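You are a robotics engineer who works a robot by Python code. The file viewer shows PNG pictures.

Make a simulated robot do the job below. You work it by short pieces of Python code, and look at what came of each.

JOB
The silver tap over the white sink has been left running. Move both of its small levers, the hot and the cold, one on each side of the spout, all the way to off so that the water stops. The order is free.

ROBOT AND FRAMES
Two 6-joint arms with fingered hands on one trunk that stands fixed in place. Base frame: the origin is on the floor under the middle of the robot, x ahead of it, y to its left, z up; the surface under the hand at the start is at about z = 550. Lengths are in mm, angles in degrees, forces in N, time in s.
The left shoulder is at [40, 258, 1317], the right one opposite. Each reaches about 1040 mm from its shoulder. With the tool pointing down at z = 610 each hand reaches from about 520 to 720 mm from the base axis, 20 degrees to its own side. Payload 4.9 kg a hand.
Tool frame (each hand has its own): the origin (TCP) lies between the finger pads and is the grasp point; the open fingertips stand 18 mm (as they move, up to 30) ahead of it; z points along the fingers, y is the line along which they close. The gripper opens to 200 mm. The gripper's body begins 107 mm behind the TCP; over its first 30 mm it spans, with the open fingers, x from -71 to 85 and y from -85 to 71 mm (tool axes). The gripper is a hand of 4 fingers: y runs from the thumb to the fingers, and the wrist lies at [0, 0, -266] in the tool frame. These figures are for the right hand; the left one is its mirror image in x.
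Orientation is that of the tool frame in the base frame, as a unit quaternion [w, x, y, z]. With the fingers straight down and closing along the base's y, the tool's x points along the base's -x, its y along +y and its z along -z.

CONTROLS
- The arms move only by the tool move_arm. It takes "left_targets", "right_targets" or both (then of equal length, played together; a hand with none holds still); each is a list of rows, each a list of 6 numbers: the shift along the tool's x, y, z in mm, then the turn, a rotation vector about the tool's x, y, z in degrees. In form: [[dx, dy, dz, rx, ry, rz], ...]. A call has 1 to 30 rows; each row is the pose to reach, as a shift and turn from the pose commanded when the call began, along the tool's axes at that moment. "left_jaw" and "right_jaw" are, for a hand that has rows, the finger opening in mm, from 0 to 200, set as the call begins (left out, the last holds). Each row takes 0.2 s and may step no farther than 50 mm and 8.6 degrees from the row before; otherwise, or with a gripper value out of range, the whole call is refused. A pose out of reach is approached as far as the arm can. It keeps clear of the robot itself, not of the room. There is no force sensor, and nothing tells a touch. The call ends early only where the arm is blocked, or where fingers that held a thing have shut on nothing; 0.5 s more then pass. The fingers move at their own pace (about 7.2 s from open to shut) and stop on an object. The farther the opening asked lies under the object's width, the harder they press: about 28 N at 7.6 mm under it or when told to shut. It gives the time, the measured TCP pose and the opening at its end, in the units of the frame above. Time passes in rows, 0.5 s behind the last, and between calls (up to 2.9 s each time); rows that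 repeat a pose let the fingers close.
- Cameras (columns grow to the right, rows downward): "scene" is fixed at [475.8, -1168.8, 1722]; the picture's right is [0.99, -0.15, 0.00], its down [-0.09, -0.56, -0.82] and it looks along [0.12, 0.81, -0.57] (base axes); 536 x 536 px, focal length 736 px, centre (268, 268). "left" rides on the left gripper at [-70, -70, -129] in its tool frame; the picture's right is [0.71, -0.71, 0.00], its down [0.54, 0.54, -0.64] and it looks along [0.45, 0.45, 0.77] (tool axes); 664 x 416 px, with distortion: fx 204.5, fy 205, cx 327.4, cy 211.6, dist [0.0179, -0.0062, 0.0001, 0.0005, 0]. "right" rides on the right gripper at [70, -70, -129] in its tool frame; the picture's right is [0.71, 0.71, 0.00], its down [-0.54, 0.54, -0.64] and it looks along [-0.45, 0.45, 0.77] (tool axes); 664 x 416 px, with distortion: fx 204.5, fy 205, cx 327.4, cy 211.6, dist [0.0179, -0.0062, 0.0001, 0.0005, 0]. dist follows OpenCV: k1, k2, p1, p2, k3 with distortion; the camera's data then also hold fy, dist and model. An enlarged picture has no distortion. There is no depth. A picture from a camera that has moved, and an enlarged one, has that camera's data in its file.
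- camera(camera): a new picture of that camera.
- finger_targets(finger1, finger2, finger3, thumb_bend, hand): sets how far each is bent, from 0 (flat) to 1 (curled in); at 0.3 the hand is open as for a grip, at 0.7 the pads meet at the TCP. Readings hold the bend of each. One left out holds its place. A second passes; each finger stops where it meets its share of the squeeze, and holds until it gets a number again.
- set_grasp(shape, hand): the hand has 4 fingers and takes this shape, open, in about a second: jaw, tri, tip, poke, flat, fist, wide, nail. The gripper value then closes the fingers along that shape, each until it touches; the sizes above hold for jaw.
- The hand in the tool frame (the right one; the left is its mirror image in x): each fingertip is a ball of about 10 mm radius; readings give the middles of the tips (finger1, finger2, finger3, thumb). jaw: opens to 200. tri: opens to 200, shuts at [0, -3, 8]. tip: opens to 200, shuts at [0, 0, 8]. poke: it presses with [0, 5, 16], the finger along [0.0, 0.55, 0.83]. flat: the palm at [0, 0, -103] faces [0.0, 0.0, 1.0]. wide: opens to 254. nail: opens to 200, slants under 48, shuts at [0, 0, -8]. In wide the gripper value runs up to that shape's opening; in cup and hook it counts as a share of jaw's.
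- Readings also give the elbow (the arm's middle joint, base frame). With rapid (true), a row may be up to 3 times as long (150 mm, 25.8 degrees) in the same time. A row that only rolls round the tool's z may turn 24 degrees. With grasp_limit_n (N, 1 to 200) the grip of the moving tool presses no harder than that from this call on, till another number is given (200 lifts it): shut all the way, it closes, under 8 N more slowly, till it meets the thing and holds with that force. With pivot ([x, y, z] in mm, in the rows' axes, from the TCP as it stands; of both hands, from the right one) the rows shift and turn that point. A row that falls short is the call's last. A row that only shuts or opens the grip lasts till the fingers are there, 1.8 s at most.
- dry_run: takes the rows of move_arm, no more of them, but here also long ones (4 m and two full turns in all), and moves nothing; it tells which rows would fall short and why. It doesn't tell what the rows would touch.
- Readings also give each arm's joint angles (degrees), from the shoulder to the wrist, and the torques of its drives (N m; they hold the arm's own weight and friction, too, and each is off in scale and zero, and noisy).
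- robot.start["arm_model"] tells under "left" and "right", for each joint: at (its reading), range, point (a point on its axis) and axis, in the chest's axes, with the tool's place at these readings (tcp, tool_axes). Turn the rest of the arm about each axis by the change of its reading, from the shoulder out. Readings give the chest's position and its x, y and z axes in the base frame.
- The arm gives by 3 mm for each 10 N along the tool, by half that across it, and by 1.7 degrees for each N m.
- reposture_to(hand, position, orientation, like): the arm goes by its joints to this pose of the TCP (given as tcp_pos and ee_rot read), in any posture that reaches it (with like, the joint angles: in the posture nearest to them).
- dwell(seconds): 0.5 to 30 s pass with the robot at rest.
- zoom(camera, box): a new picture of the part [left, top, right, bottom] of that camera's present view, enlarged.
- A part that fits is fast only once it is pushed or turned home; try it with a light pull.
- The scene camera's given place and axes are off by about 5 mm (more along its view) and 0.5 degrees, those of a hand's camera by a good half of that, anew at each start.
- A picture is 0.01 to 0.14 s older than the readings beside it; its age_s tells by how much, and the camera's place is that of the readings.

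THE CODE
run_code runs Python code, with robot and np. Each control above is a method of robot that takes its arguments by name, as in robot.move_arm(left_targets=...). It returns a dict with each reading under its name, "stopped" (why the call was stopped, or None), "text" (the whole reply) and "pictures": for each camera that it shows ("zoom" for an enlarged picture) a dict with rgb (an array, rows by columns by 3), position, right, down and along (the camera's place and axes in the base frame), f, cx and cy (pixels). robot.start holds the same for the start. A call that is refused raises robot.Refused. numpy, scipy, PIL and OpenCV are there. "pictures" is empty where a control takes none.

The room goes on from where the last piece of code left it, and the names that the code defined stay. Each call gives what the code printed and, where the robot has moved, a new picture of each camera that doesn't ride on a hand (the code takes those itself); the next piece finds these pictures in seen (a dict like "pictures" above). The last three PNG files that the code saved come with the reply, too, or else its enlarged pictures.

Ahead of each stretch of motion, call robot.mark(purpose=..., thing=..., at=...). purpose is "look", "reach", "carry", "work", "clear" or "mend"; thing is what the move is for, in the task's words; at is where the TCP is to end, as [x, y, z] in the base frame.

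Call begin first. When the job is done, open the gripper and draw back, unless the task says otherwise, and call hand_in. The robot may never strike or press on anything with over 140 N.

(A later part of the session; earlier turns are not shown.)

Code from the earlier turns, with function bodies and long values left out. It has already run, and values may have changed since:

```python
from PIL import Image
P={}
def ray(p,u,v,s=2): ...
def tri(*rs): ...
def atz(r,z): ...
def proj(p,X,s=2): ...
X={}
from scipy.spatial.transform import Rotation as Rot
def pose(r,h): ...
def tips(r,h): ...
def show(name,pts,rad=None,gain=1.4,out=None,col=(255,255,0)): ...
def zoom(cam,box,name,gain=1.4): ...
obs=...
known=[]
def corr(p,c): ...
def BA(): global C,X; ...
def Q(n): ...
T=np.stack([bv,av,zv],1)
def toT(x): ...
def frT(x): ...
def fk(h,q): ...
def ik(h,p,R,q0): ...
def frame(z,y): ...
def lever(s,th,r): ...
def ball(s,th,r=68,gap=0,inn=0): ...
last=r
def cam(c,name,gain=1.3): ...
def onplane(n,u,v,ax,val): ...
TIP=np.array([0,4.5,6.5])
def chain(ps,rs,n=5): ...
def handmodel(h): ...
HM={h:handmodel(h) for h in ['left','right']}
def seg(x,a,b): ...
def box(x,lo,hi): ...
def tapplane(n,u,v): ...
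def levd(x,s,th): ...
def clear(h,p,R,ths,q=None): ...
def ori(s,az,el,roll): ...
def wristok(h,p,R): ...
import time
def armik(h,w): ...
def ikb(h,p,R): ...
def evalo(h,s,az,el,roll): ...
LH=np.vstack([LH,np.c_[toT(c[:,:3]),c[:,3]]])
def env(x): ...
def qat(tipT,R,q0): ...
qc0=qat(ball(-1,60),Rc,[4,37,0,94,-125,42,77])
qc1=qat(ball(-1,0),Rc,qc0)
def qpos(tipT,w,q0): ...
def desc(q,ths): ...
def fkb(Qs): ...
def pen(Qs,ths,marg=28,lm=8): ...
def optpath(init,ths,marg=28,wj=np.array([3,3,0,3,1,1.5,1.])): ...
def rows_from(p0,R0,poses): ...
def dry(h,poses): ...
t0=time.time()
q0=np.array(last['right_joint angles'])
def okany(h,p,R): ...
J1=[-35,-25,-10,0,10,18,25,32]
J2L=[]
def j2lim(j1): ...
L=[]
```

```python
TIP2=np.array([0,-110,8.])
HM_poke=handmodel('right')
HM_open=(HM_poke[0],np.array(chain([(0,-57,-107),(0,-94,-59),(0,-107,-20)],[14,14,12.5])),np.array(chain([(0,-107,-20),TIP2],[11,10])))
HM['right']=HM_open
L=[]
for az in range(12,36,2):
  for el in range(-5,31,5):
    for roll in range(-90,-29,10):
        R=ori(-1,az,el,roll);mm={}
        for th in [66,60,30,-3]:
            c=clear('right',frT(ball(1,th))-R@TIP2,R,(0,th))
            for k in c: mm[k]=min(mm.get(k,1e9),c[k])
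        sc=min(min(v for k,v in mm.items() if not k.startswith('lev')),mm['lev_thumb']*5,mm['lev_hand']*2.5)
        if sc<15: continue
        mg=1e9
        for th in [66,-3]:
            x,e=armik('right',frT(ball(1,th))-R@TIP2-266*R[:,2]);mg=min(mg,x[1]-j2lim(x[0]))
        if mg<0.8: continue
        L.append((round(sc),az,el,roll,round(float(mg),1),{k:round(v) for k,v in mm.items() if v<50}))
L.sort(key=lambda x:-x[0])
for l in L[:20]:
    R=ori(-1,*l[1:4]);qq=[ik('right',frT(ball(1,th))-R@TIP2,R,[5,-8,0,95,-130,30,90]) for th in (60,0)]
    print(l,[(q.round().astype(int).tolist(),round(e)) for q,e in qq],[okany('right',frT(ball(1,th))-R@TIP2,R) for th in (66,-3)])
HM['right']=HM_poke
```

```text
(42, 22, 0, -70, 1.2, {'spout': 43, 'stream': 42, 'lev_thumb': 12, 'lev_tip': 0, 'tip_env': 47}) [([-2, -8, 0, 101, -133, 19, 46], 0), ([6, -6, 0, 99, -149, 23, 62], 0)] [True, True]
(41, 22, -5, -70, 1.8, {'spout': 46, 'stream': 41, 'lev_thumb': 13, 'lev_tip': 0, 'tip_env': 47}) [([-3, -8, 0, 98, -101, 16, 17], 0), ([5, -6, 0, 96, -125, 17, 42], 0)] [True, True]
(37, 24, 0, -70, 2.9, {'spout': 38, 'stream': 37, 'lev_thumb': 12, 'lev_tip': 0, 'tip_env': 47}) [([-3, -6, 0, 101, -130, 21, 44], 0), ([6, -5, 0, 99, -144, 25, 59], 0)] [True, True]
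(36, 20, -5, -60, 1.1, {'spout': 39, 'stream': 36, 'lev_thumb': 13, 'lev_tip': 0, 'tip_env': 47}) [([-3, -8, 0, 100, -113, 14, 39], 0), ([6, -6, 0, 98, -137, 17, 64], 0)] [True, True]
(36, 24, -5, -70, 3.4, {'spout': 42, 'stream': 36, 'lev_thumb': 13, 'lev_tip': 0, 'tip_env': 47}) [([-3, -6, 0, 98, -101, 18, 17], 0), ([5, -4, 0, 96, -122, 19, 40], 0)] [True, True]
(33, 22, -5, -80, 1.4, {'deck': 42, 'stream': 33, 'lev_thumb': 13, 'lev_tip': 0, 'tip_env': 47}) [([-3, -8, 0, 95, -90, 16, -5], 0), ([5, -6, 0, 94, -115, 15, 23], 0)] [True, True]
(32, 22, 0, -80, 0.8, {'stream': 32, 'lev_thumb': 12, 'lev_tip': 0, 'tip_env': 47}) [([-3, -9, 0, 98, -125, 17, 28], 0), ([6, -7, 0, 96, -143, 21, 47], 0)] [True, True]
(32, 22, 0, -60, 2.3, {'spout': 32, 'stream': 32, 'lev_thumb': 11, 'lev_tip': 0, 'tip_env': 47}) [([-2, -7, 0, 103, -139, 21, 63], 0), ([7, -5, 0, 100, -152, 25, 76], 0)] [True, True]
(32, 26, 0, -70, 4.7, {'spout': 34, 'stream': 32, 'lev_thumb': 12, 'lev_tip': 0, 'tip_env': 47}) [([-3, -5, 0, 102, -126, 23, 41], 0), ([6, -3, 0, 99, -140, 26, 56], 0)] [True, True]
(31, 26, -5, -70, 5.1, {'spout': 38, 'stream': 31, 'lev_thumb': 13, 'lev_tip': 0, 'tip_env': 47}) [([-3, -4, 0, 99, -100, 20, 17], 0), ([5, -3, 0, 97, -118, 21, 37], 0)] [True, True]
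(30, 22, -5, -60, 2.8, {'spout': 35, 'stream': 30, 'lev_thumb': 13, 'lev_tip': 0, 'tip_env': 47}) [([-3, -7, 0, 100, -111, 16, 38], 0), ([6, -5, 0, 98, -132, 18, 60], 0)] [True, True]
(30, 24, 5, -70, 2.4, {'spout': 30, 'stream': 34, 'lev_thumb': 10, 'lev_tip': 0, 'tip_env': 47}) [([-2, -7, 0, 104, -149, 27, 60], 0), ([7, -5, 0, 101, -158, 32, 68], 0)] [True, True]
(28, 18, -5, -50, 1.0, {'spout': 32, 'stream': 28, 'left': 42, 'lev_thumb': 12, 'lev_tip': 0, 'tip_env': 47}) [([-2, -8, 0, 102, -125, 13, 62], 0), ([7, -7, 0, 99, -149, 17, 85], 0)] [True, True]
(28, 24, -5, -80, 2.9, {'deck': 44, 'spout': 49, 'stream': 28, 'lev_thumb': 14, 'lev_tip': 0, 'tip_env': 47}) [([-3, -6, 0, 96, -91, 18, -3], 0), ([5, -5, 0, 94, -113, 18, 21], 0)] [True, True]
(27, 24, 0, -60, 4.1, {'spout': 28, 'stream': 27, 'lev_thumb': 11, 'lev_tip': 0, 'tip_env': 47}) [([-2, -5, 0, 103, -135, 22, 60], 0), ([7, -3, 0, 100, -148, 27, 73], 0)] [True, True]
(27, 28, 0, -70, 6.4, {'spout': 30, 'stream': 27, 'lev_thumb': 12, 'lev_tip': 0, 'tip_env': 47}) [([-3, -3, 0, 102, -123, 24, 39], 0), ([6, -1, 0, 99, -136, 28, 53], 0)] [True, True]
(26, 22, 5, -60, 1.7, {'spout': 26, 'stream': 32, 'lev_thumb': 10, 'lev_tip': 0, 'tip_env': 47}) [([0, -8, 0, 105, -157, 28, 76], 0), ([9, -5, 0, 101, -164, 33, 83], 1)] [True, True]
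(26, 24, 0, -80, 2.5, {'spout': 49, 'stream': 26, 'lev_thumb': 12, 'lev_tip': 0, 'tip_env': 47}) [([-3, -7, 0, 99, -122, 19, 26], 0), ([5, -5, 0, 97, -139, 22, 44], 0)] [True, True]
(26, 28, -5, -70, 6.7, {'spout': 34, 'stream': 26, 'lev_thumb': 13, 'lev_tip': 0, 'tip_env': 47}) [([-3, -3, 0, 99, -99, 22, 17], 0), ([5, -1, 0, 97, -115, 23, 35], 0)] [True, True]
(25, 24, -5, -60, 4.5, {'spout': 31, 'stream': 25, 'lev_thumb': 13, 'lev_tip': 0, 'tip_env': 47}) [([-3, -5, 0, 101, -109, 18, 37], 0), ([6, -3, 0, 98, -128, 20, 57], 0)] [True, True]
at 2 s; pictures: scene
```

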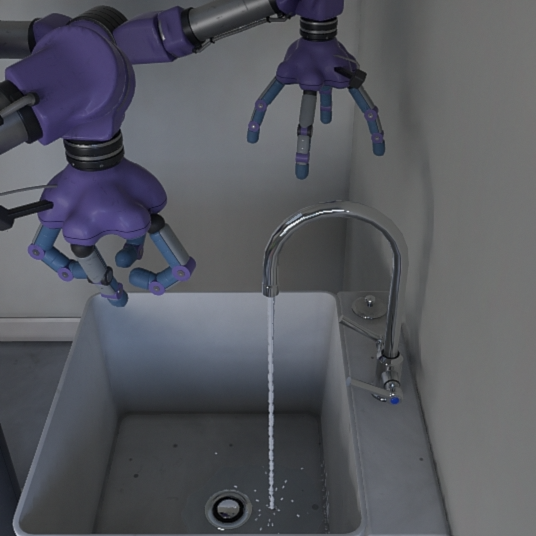

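```python
evalo('right',-1,32,17,-56)
Rc=ori(-1,32,17,-56)
pre=np.array([-125,-128,45.])
qpre=qat(pre,Rc,qc0)
q0=np.array(last['right_joint angles'])
pa,pb=fk('right',q0)[0],fk('right',qpre)[0]
for t in np.linspace(0,1,13):
    q=q0*(1-t)+qpre*t;print(desc(q,(60,60)),round(float(seg(fk('right',q)[0][None],pa,pb)[0])))
```

```text
right 32 17 -56 turn 74 err 0.0 [2, 36, 0, 90, -103, 34, 64] [13, 35, 0, 85, -113, 42, 67] [0.51, 0.85, 0.05] {'deck': 43, 'stream': 37, 'lev_hand': 20, 'lev_thumb': 14, 'lev_tip': 0}
[19, 97, 0, 120, -121, 129, 97] tip [-367, -185, 280] az -46 el 90 elbow [58, -629, 1368] {} 0
[16, 93, 0, 118, -117, 120, 94] tip [-341, -167, 256] az 68 el 84 elbow [67, -631, 1347] {} 11
[14, 90, 0, 116, -113, 111, 90] tip [-316, -147, 232] az 68 el 77 elbow [73, -632, 1325] {} 25
[11, 87, 0, 115, -109, 102, 87] tip [-292, -126, 211] az 68 el 70 elbow [77, -631, 1302] {} 40
[8, 84, 0, 113, -105, 93, 84] tip [-269, -106, 192] az 67 el 63 elbow [80, -630, 1279] {} 55
[5, 80, 0, 111, -101, 84, 81] tip [-247, -88, 175] az 66 el 55 elbow [80, -627, 1256] {} 68
[3, 77, 0, 110, -97, 74, 78] tip [-225, -74, 160] az 64 el 48 elbow [78, -622, 1234] {} 78
[0, 74, 0, 108, -93, 65, 75] tip [-203, -65, 146] az 61 el 41 elbow [74, -617, 1211] {} 84
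[-3, 70, 0, 106, -88, 56, 71] tip [-182, -63, 132] az 57 el 35 elbow [68, -610, 1189] {'spout': 32} 83
[-5, 67, 0, 104, -84, 47, 68] tip [-163, -68, 115] az 52 el 29 elbow [61, -603, 1168] {'spout': 30} 75
[-8, 64, 0, 103, -80, 38, 65] tip [-146, -80, 96] az 46 el 24 elbow [51, -594, 1148] {} 59
[-11, 60, 0, 101, -76, 29, 62] tip [-133, -101, 73] az 39 el 20 elbow [39, -584, 1129] {} 34
[-13, 57, 0, 99, -72, 19, 59] tip [-125, -128, 45] az 32 el 17 elbow [26, -572, 1112] {'rim': 13} 0
at 2 s; pictures: none, as the robot has not moved
```

```python
for pre,az,el in [([-130,-135,55],32,28),([-125,-130,45],30,28),([-130,-130,60],30,34),([-120,-130,40],30,25)]:
    Rp=ori(-1,az,el,-56);qpre=qat(np.array(pre,float),Rp,qc0);mm={}
    for t in np.linspace(0,1,25):
        q=q0*(1-t)+qpre*t;c=clear('right',*fk('right',q)[:2],(60,60),q)
        for k in c: mm[k]=min(mm.get(k,1e9),c[k])
    print(pre,az,el,qpre,{k:round(v) for k,v in mm.items() if v<90})
P['s0']=dict(seen['scene']);P['s0']['cam']='scene'
P['tmp']=Q('s0');show('tmp',[fk('right',q0)[2][5]],85);del P['tmp']
```

```text
[-130, -135, 55] 32 28 [-12.8  65.5   0.  103.3 -99.5  26.8  90.2] {'rim': 51, 'spout': 46, 'stream': 57, 'lev_tip': 69}
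[-125, -130, 45] 30 28 [ -11.    60.8    0.   103.4 -109.4   29.2   95.3] {'rim': 43, 'spout': 44, 'stream': 53, 'lev_hand': 87, 'lev_thumb': 87, 'lev_tip': 61}
[-130, -130, 60] 30 34 [  -9.1   64.7    0.   105.9 -116.7   37.7  102.6] {'rim': 76, 'spout': 48, 'stream': 56, 'lev_tip': 67}
[-120, -130, 40] 30 25 [ -10.7   58.     0.   101.6 -104.3   26.6   88.7] {'rim': 30, 'spout': 41, 'stream': 50, 'lev_hand': 82, 'lev_thumb': 82, 'lev_tip': 56, 'tip_env': 90}
at 2 s; pictures: tmp.png
```

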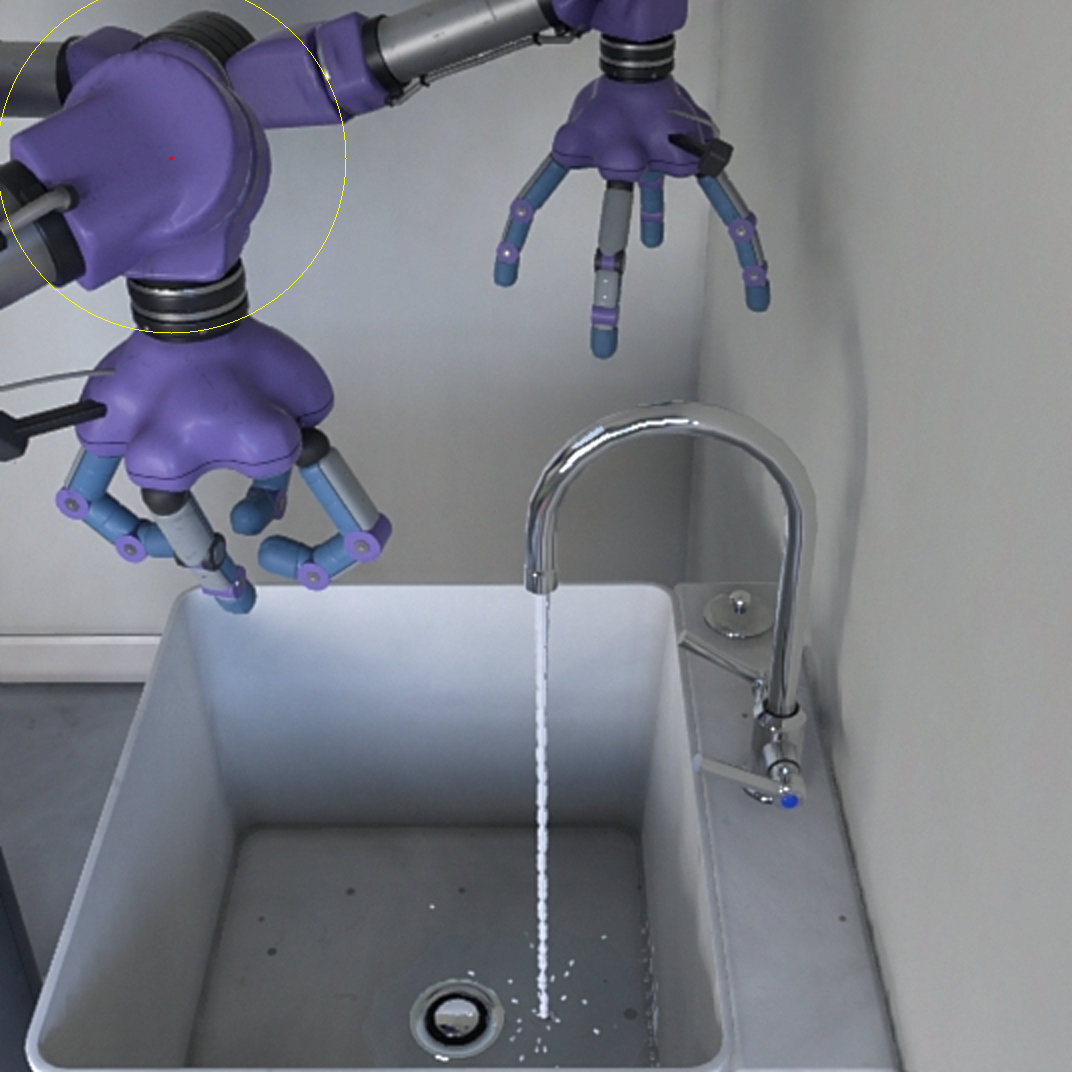

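```python
Rp=ori(-1,30,32,-56);pre=np.array([-132,-130,58.]);qpre=qat(pre,Rp,qc0)
pp=frT(pre)-Rp@TIP;qq=Rot.from_matrix(Rp).as_quat()
robot.mark(purpose='reach',thing='cold lever',at=(frT(ball(-1,60,gap=6))-Rc@TIP).round().tolist())
last=robot.reposture_to(hand='right',position=pp.round(1).tolist(),orientation=[float(qq[3]),float(qq[0]),float(qq[1]),float(qq[2])],like=qpre.round(1).tolist())
def rep(r):
    print('t',r['t'],'stopped',r['stopped'],'q',r['right_joint angles'],'tau',r['right_joint torques'])
    print(' thumb T',toT(tips(r,'right')[3]),'tool',r['right_fingertips'][3],'bend',r['right_bend'])
rep(last);print(qpre,pp,last['right_tcp_pos'])
cmd=(pp,Rp)
cam('right','r1')
def overlay(n,pts,rad=None,gain=1.4):
    P['tmp']=Q(n);show('tmp',pts,rad,gain,out=n);del P['tmp']
LP=[X['cold_tip'],X['hot_tip'],X['blue'],tips(last,'right')[3]]
overlay('r1',LP,6.5)
uv=proj(Q('r1'),np.array(LP),1);c=uv[[0,2,3]].mean(0);print(uv)
zoom('right',[c[0]-96,c[1]-60,c[0]+96,c[1]+60],'r1z');overlay('r1z',LP,6.5)
```

```text
t 5.3 stopped None q [-10.7, 64.9, 0.0, 105.8, -114.7, 33.8, 102.4] tau [15.0, 14.07, -0.3, 5.03, -0.2, -0.57, -0.16]
 thumb T [-130.4 -134.2   54.8] tool [-0.5, 0.0, 7.5] bend [0.75, 0.75, 0.75, 0.83]
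[ -11.3   65.7    0.   106.  -113.8   32.7  103. ] [ 644.7 -448.3  973.3] [644.5, -448.9, 972.4]
[[339.2 183.8]
 [409.2 196.5]
 [313.6 150.7]
 [324.6 196. ]]
at 5 s; pictures: scene, r1.png, r1z.png
```

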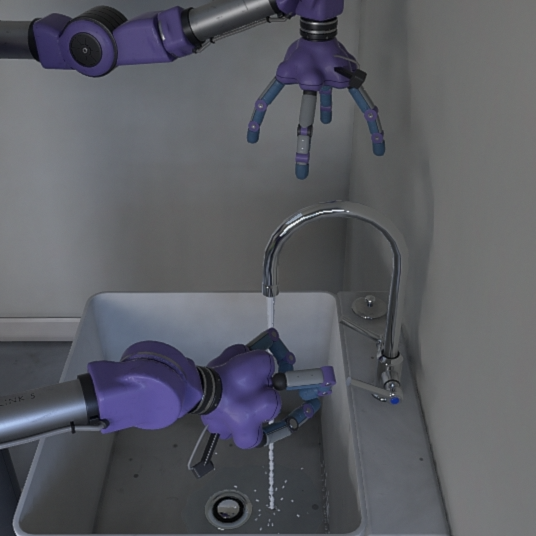

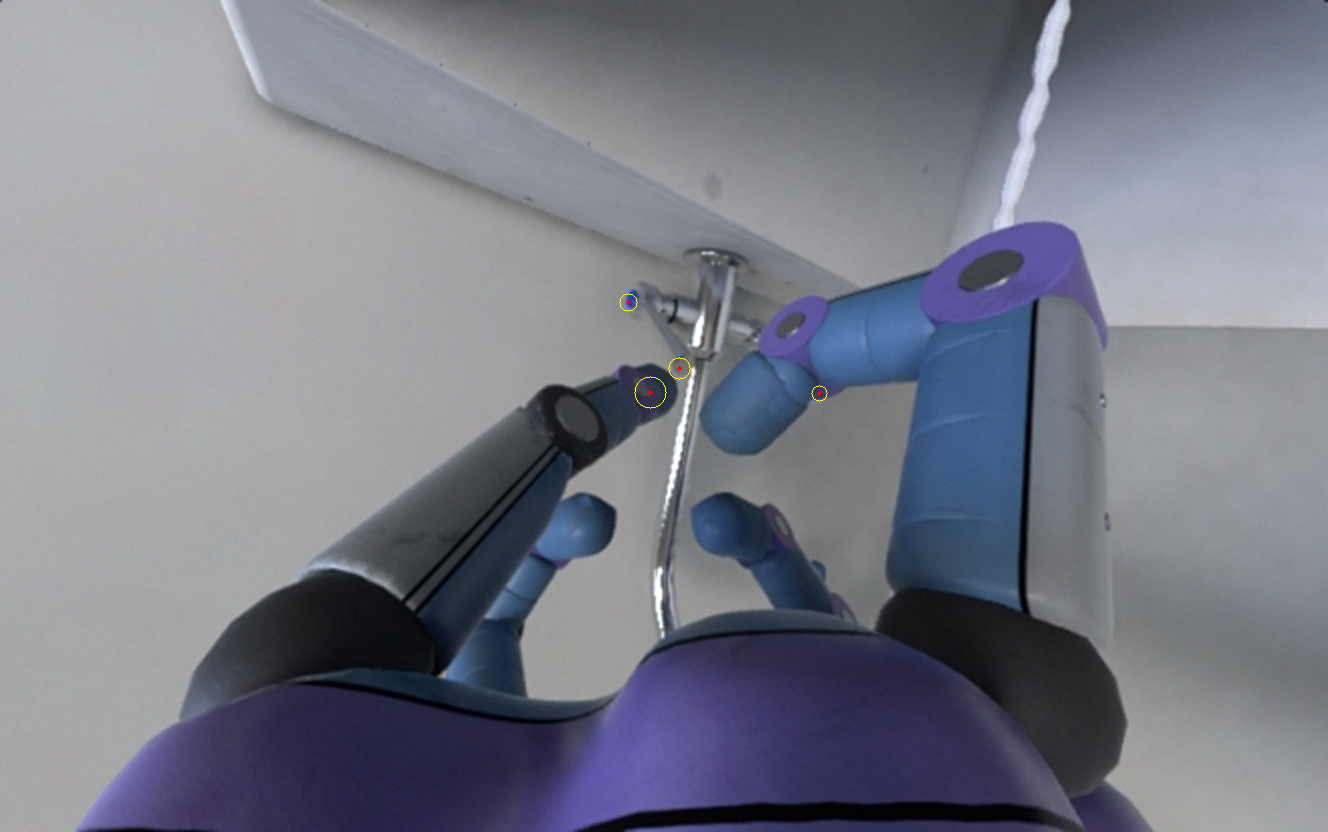

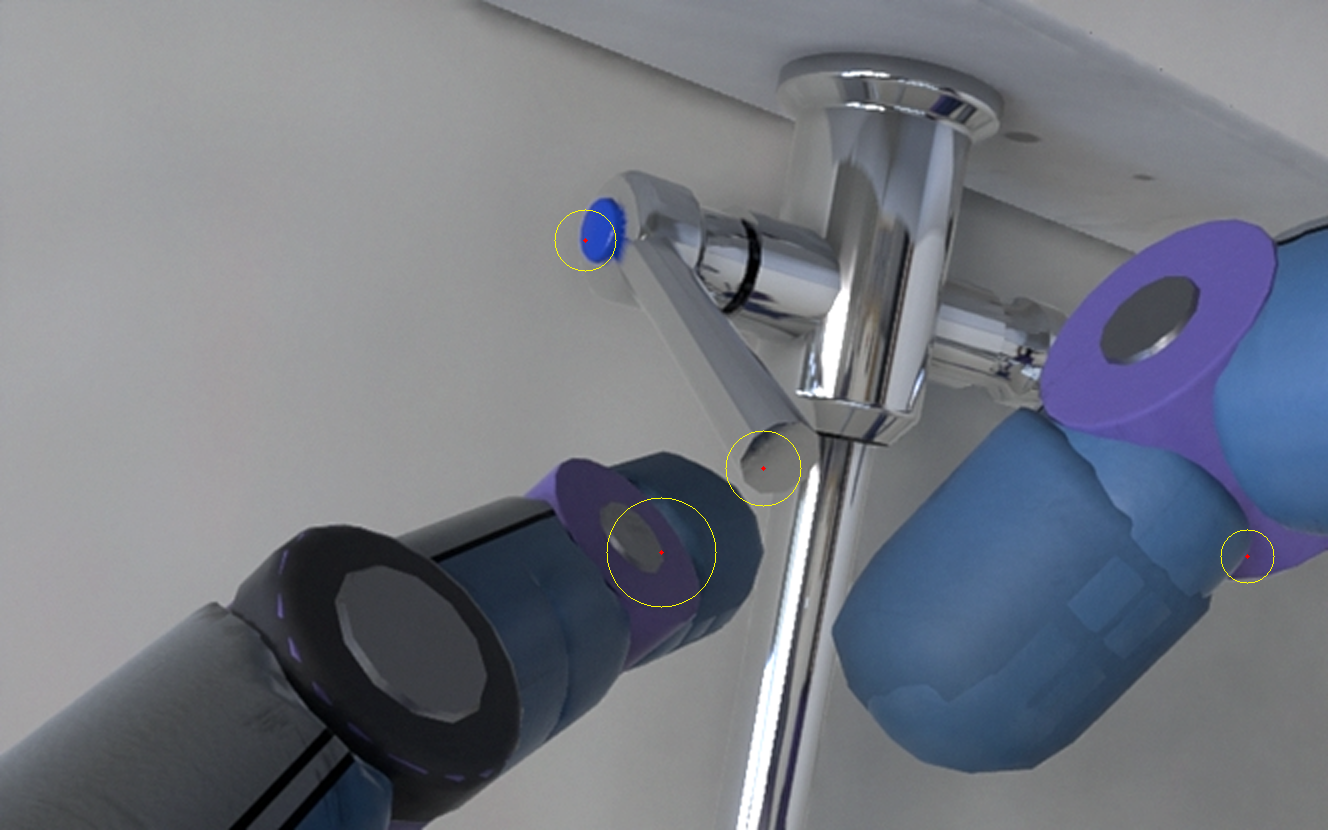

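```python
obs['cold_tip'].append(('r1z',780,458,4));obs['blue'].append(('r1z',597,231,4));obs['spotA'].append(('r1z',1143,177,3));obs['spotB'].append(('r1',529,199,1.5))
known.append(('r1z',tips(last,'right')[3],672,547,12))
BA()
for k in ['cold_tip','hot_tip','blue','spout_end','collar','cold_ring','plugknob','spotA']: print(k,toT(X[k]))
print(Rot.from_matrix(pose(last,'right')[1].T@Rp).as_rotvec()*57.3)
```

```text
rms 0.4418641142916662 max 1.6170500835766006
scene [0.91, 0.29, -6.69, -0.38, 0.06, 0.54]
left [-0.43, -1.47, 0.79, -0.14, 0.08, 0.12]
right [-0.44, 0.32, 1.04, 0.24, 0.39, -0.06]
cold_tip [ 716.9 -395.6  953.2] [0.9 0.8 0.7]
hot_tip [ 740.9 -247.6  953.2] [1.  1.2 1.2]
blue [ 789.4 -406.   910.8] [1.1 0.8 0.9]
plugknob [ 833.6 -115.6  884.8] [1.3 1.3 1.8]
spotA [ 801.7 -250.3  860.1] [1.1 1.  1. ]
spotB [ 811.8 -481.4  860.4] [1.3 0.9 1. ]
s1 [ 555.2 -131.9  549.9] [1.5 2.1 2.9]
s2 [ 441.1 -114.9  549.9] [1.4 2.2 3.1]
s3 [ 349.7 -137.9  552.3] [1.4 3.3 4.5]
s4 [ 359.8 -181.6  552. ] [1.4 2.9 4.2]
s5 [ 737.7 -158.6  549.8] [1.7 1.9 2.7]
s6 [ 695.4 -311.4  551.9] [1.8 2.  2.9]
drain [ 531.6 -289.7  552. ] [1.8 2.1 3.7]
spout_end [ 614.  -302.8 1065.5] [2.4 4.1 3.7]
collar [ 801.6 -333.6  942.1] [2.1 2.7 2.8]
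cold_ring [ 794.9 -373.2  912.7] [2.1 2.6 2.9]
cold_tip [-73.5 -72.9  39.2]
hot_tip [-73.9  77.1  39.2]
blue [ -0.2 -71.3  -3.2]
spout_end [-190.1    1.8  151.5]
collar [-0.1  2.2 28.1]
cold_ring [ -0.2 -38.   -1.3]
plugknob [ -4.  222.4 -29.2]
spotA [-13.5  84.3 -53.9]
[-0.1 -0.1  0.2]
at 5 s; pictures: none, as the robot has not moved
```

```python
shift=np.array([-0.2,2.1,-2.8]);O=frT(shift);LH[:,:3]-=shift
TIP=np.array([0,0,8.])
HM_poke=(HM_poke[0],np.array(chain([(0,-57,-107),(0,-36,-53),(0,-16,-16)],[14,14,12.5])),np.array(chain([(0,-16,-16),TIP],[11,10])));HM['right']=HM_poke
from scipy.spatial.transform import Slerp
from scipy.special import comb
def bez(ps,t):
    n=len(ps)-1;return sum(comb(n,i)*t**i*(1-t)**(n-i)*np.array(p,float) for i,p in enumerate(ps))
def slerp(A,B,t): return Slerp([0,1],Rot.from_matrix([A,B]))(float(np.clip(t,0,1))).as_matrix()
def ease(n): 
    t=np.linspace(0,1,n+1)[1:];return .35*t+.65*(t*t*(3-2*t))
def check(poses,ths,verbose=False):
    q=np.array(last['right_joint angles']);mm={}
    for i,(p,R) in enumerate(poses):
        q,e=ik('right',p,R,q);th=ths[i] if isinstance(ths,list) else ths
        c=clear('right',p,R,th,q);c['j2']=q[1]-j2lim(q[0])
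        for k in c: mm[k]=min(mm.get(k,1e9),c[k])
        if verbose: print(desc(q,th),round(e,1))
    print({k:round(float(v),1) for k,v in mm.items() if v<60})
    t=robot.dry_run(right_targets=rows_from(*cmd,poses))['text'].split('\n')[0];print(t)
    return mm,('fall short: row' not in t)
def go(poses,**kw):
    global last,cmd
    last=robot.move_arm(right_targets=rows_from(*cmd,poses),**kw);cmd=poses[-1]
    rep(last);p,R=pose(last,'right');print(' err T',(p-cmd[0])@T,np.degrees(Rot.from_matrix(cmd[1].T@R).as_rotvec()))
zoom('scene',[240,270,300,330],'w0')
cur=toT(cmd[0]+cmd[1]@TIP)
A=[]
for t in ease(8):
    R=slerp(cmd[1],Rc,t);A.append((frT(bez([cur,[-98,-102,12],ball(-1,60,gap=6,inn=2)],t))-R@TIP,R))
B=[(frT(ball(-1,th,inn=2))-Rc@TIP,Rc) for th in (61,57,53,51)]
mm,ok=check(A+B,[(60,60)]*8+[(min(60,t),60) for t in (61,57,53,51)],True)
if ok and min(mm[k] for k in ['rim','deck','spout','stream'])>20:
    go(A)
    robot.mark(purpose='work',thing='cold lever',at=(frT(ball(-1,0,inn=2))-Rc@TIP).round().tolist())
    go(B)
    def levpts(s,ths): return [frT(lever(s,t,84.7)) for t in ths]
    zoom('right',[230,130,422,250],'r2z');overlay('r2z',levpts(-1,[60,51]),6.5)
    zoom('scene',[320,300,430,420],'s2z');overlay('s2z',levpts(-1,[60,51])+levpts(1,[60]),6.5)
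    zoom('scene',[240,270,300,330],'w1')
    Image.fromarray(np.hstack([P['w0']['rgb'],P['w1']['rgb']])).save('w1.png')
```

```text
[-10, 62, 0, 105, -115, 34, 100] tip [-125, -131, 52] az 30 el 31 elbow [44, -588, 1137] {} 0.0
[-8, 57, 0, 103, -116, 35, 95] tip [-118, -123, 42] az 30 el 29 elbow [46, -570, 1108] {} 0.0
[-6, 51, 0, 101, -115, 36, 89] tip [-109, -113, 32] az 31 el 27 elbow [51, -550, 1080] {} 0.0
[-4, 47, 0, 99, -114, 35, 83] tip [-99, -102, 24] az 31 el 24 elbow [57, -530, 1058] {'rim': 35, 'lev_tip': 27} 0.0
[-2, 43, 0, 96, -112, 35, 77] tip [-89, -92, 18] az 31 el 22 elbow [64, -511, 1040] {'lev_tip': 17} 0.0
[-1, 40, 0, 94, -109, 34, 72] tip [-81, -82, 15] az 32 el 20 elbow [71, -496, 1028] {'stream': 32, 'lev_hand': 33, 'lev_thumb': 29, 'lev_tip': 12} 0.0
[0, 37, 0, 92, -107, 34, 68] tip [-74, -75, 14] az 32 el 18 elbow [77, -485, 1020] {'stream': 31, 'lev_hand': 24, 'lev_thumb': 22, 'lev_tip': 8} 0.0
[1, 36, 0, 92, -105, 33, 66] tip [-70, -70, 15] az 32 el 17 elbow [80, -479, 1016] {'stream': 31, 'lev_hand': 19, 'lev_thumb': 18, 'lev_tip': 6} 0.0
[2, 36, 0, 92, -106, 34, 66] tip [-67, -70, 19] az 32 el 17 elbow [83, -480, 1016] {'stream': 33, 'lev_hand': 20, 'lev_thumb': 14, 'lev_tip': 1} 0.0
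[2, 37, 0, 92, -107, 34, 67] tip [-66, -70, 23] az 32 el 17 elbow [84, -481, 1017] {'stream': 34, 'lev_hand': 20, 'lev_thumb': 14, 'lev_tip': 0} 0.0
[2, 37, 0, 92, -107, 34, 68] tip [-64, -70, 28] az 32 el 17 elbow [86, -482, 1018] {'lev_hand': 21, 'lev_thumb': 14, 'lev_tip': 0} 0.0
[2, 37, 0, 92, -108, 35, 68] tip [-63, -70, 30] az 32 el 17 elbow [87, -482, 1019] {'lev_hand': 22, 'lev_thumb': 15, 'lev_tip': 0} 0.0
{'deck': 47.9, 'rim': 34.9, 'spout': 52.0, 'stream': 30.7, 'lev_hand': 19.4, 'lev_thumb': 13.7, 'lev_tip': -0.2, 'tip_env': 46.6, 'j2': 45.5}
every row is in reach
t 7.3 stopped None q [1.4, 36.0, 0.0, 90.9, -104.4, 33.5, 64.4] tau [16.68, 9.03, 0.52, 8.39, 0.22, -0.27, -0.03]
 thumb T [-69.9 -70.4  16.1] tool [-0.5, 0.0, 7.5] bend [0.75, 0.75, 0.75, 0.83]
 err T [0.4 0.3 1. ] [-0.1 -0.1 -0.1]
t 8.4 stopped None q [2.5, 36.6, 0.0, 91.8, -107.0, 34.5, 67.6] tau [20.23, 10.61, 0.43, 9.03, 0.32, -0.56, -0.23]
 thumb T [-63.2 -71.   27.5] tool [0.0, -0.8, 8.4] bend [0.75, 0.75, 0.75, 0.8]
 err T [-0.6 -0.2 -1.9] [-0.  -0.1  0. ]
at 8 s; pictures: scene, r2z.png, s2z.png, w1.png
```

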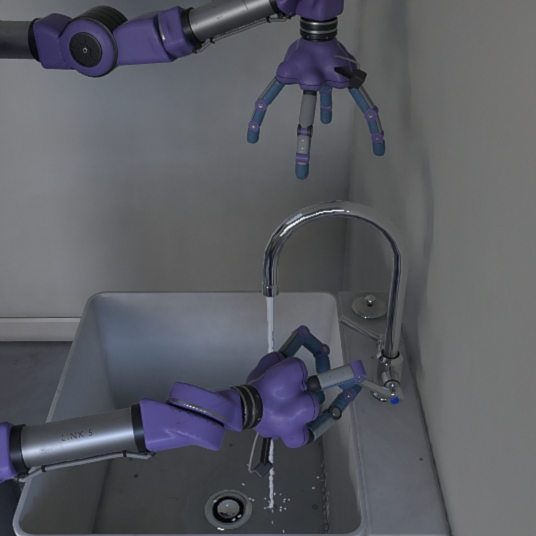

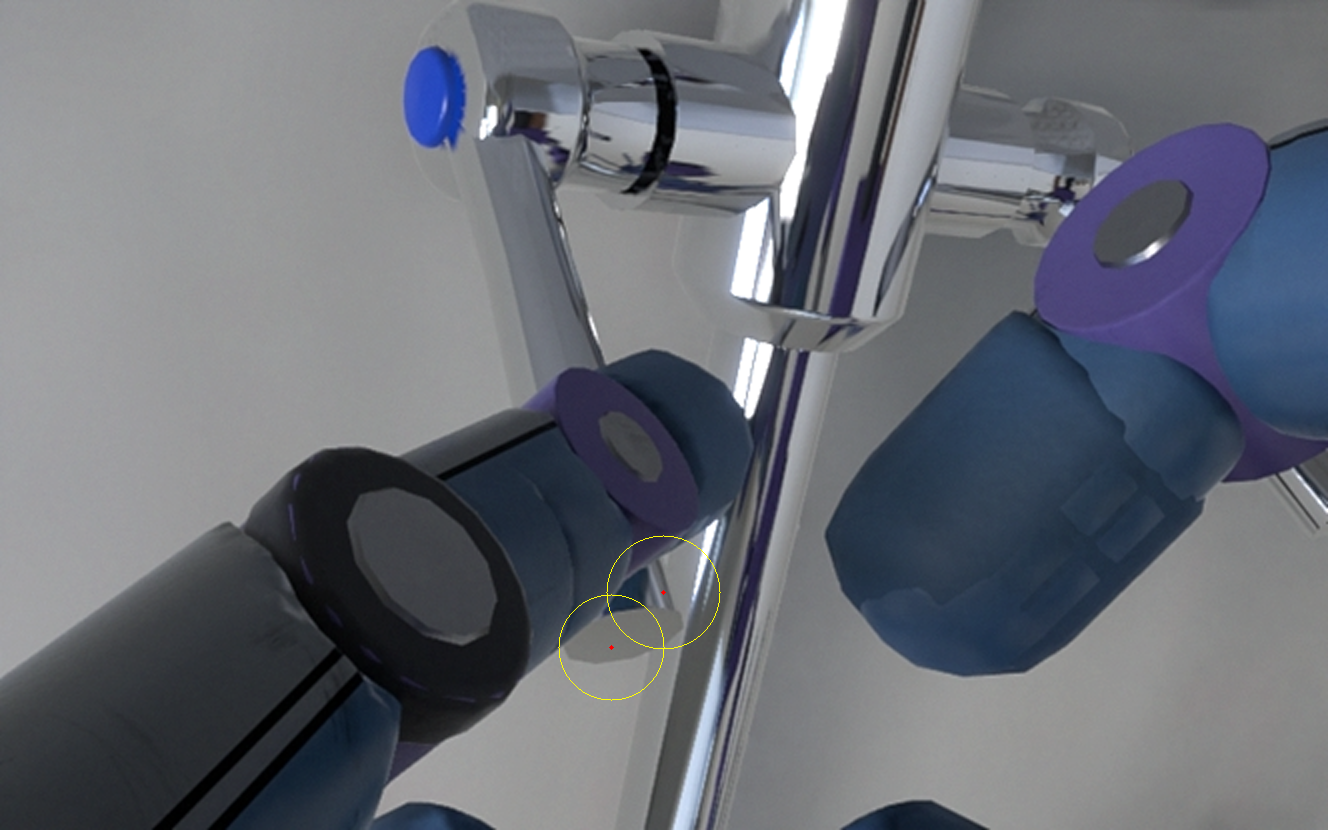

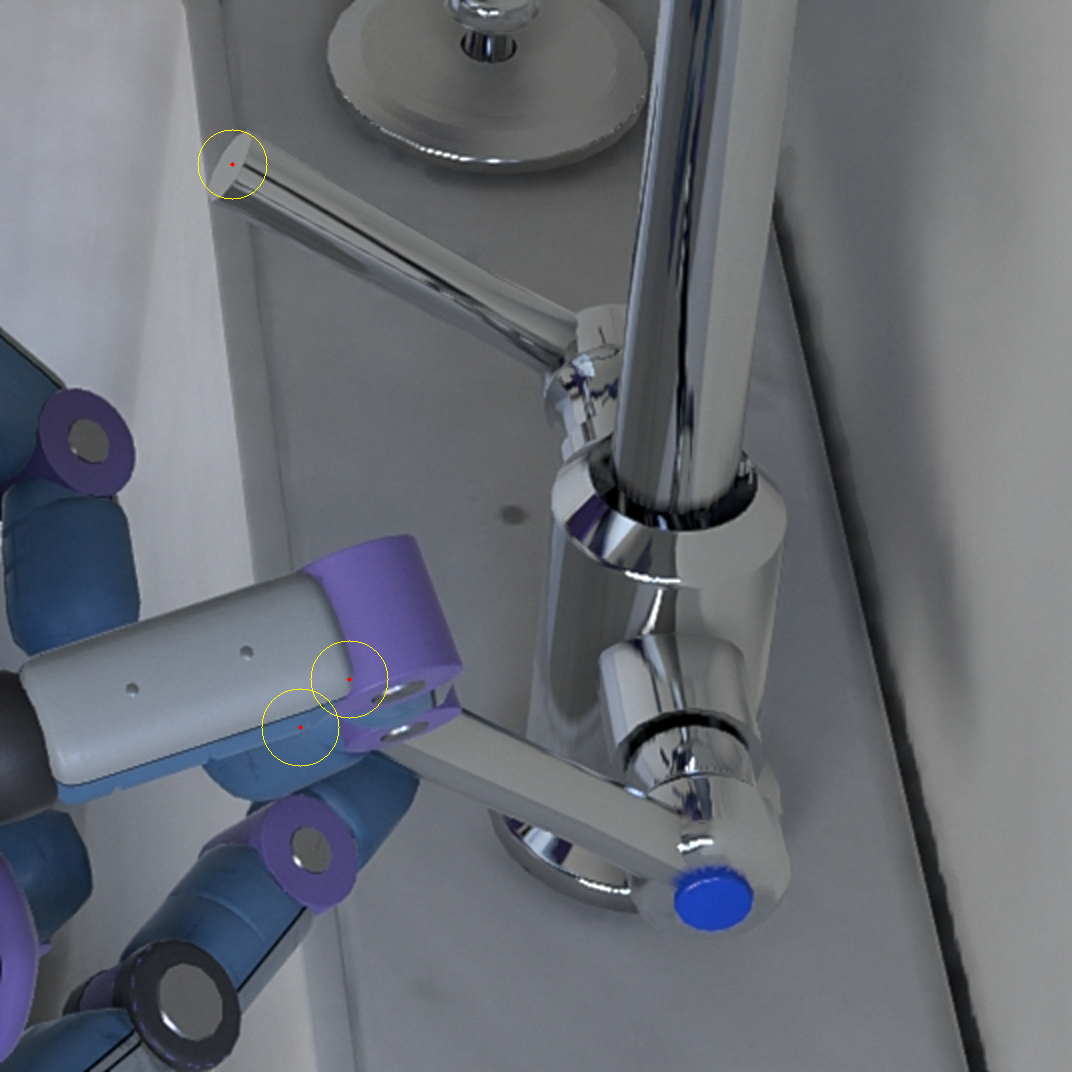

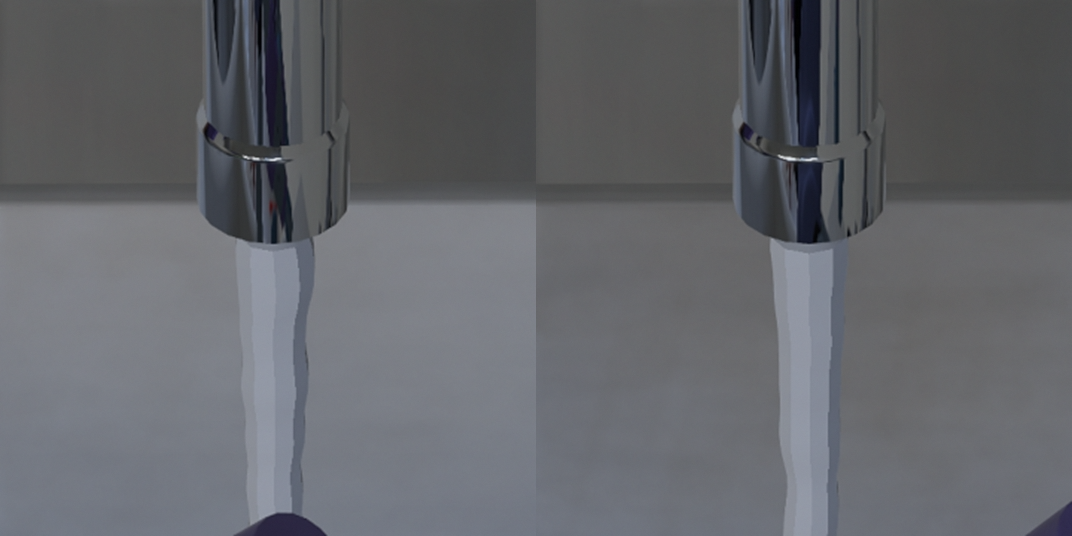

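```python
def arc(s,t0,t1,n,R,tip,**k): return [(frT(ball(s,t0+(t1-t0)*t,**k))-R@tip,R) for t in ease(n)]
def lag(tip,th):
    t=np.array([np.cos(np.radians(th)),0,np.sin(np.radians(th))])
    return float((toT(cmd[0]+cmd[1]@tip)-toT(tips(last,'right')[3]))@t)
def tipang():
    x=toT(tips(last,'right')[3]);r=np.hypot(x[0],x[2]);return np.degrees(np.arctan2(-x[0],x[2])-np.arcsin(16.5/r))
thc=51
for t1,n in [(25,5),(1,5)]:
    go(arc(-1,thc,t1,n,Rc,TIP,inn=2));thc=t1
    print('lag',lag(TIP,thc),'ang',tipang())
    if lag(TIP,thc)>6 or last['stopped']: break
zoom('right',[230,130,422,250],'r3z');overlay('r3z',levpts(-1,[10,5,0]),6.5)
zoom('scene',[320,300,430,420],'s3z');overlay('s3z',levpts(-1,[10,5,0])+levpts(1,[60]),6.5)
zoom('scene',[240,270,300,330],'w2')
Image.fromarray(np.hstack([P['w0']['rgb'],P['w2']['rgb']])).save('w2.png')
```

```text
t 9.9 stopped None q [6.4, 36.6, 0.0, 90.8, -110.6, 37.6, 70.1] tau [20.15, 9.99, 0.65, 8.45, 0.09, -0.9, -0.19]
 thumb T [-45.4 -70.8  54.4] tool [-0.3, 0.7, 7.2] bend [0.75, 0.75, 0.75, 0.81]
 err T [-1.  -0.5 -1.1] [-0.  -0.1  0. ]
lag 1.6680474811022443 ang 26.390578500875634
t 11.5 stopped None q [11.6, 34.6, 0.0, 86.9, -113.3, 41.1, 68.6] tau [21.0, 9.6, 0.68, 8.91, 0.06, -0.66, -0.15]
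 thumb T [-17.7 -71.1  68.2] tool [-0.2, -0.1, 7.9] bend [0.75, 0.75, 0.75, 0.82]
 err T [-0.1 -0.6  0.4] [-0.1 -0.1 -0.1]
lag -0.0095463529284503 ang 0.9920168648619119
at 11 s; pictures: scene, r3z.png, s3z.png, w2.png
```

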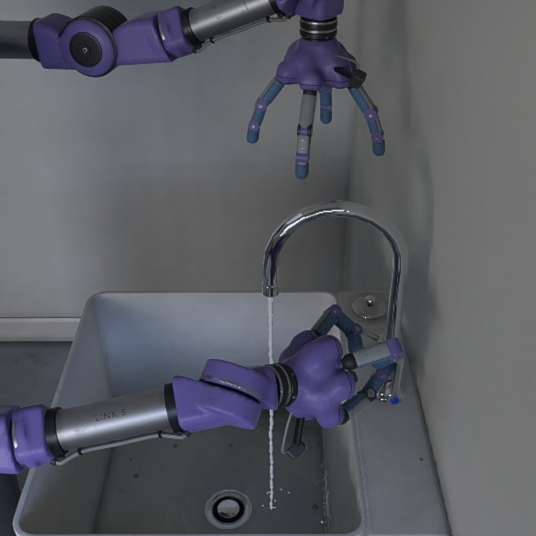

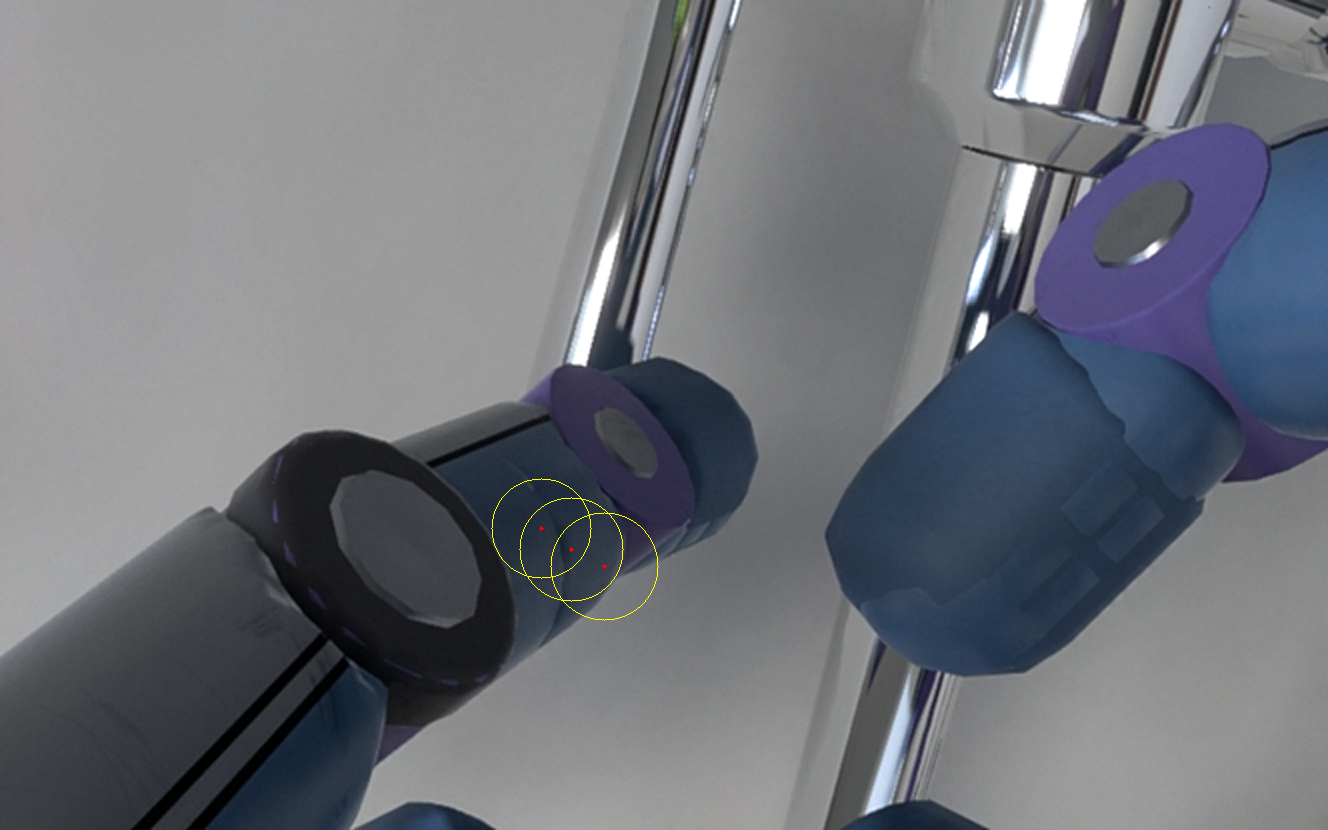

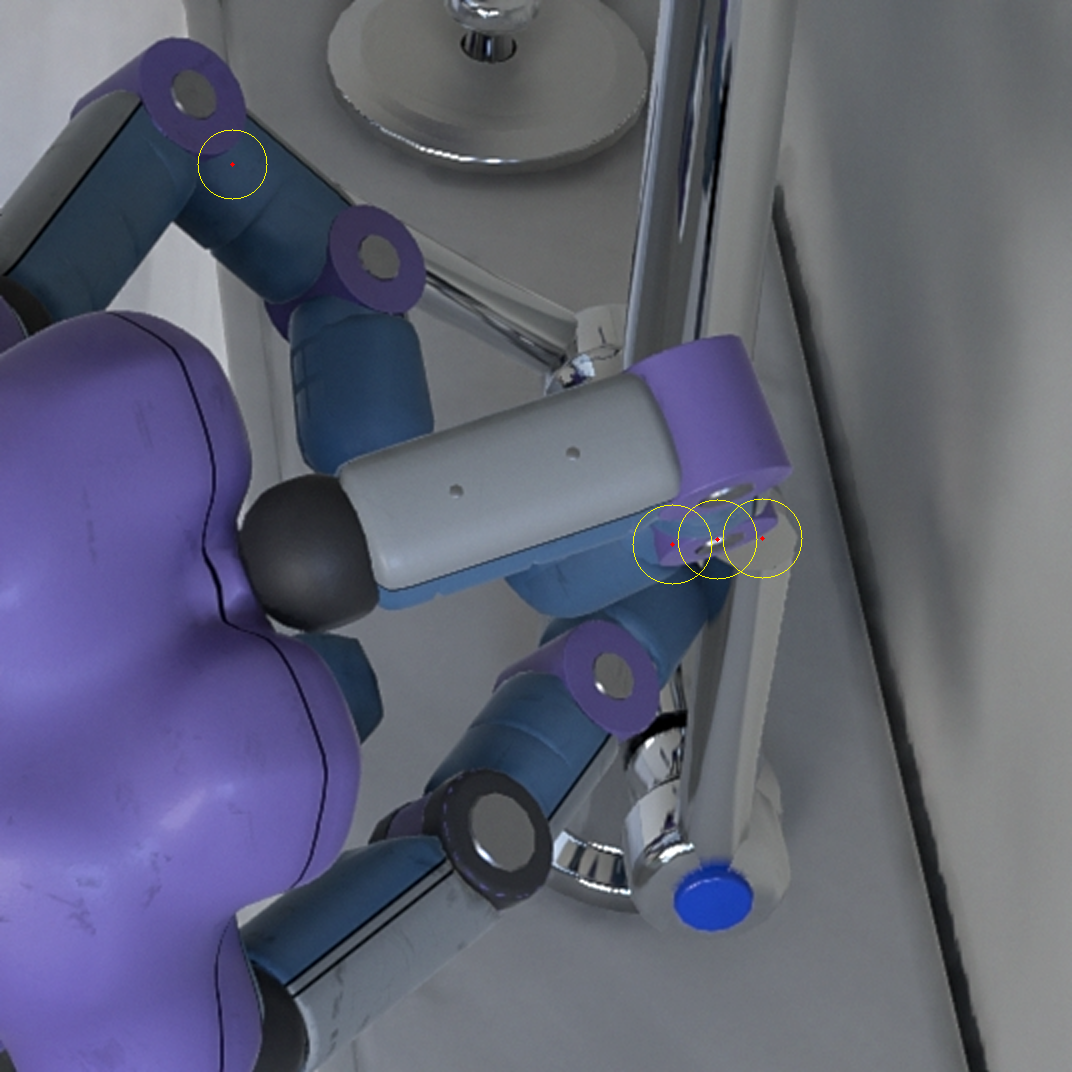

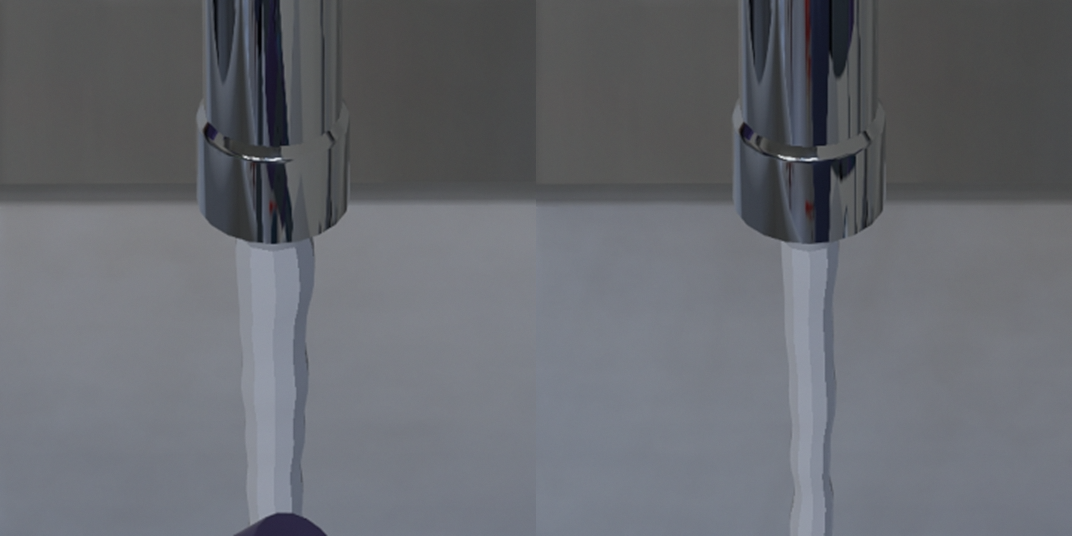

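```python
go(arc(-1,thc,-3.2,2,Rc,TIP,inn=2));thc=-3.2
print('lag',lag(TIP,thc),'ang',tipang())
zoom('scene',[320,300,430,420],'s4z');overlay('s4z',levpts(-1,[0,-4])+levpts(1,[60]),6.5)
```

```text
t 12.4 stopped None q [12.4, 34.3, 0.0, 86.2, -113.4, 41.7, 68.1] tau [23.52, 10.67, 0.44, 8.3, 0.11, -1.14, -0.15]
 thumb T [-15.4 -68.4  71.6] tool [-0.6, 2.1, 7.5] bend [0.75, 0.75, 0.75, 0.8]
 err T [-2.   0.7  1. ] [-0.1 -0.2  0. ]
lag 2.921005933821754 ang -0.8441193335274648
at 12 s; pictures: scene, s4z.png
```

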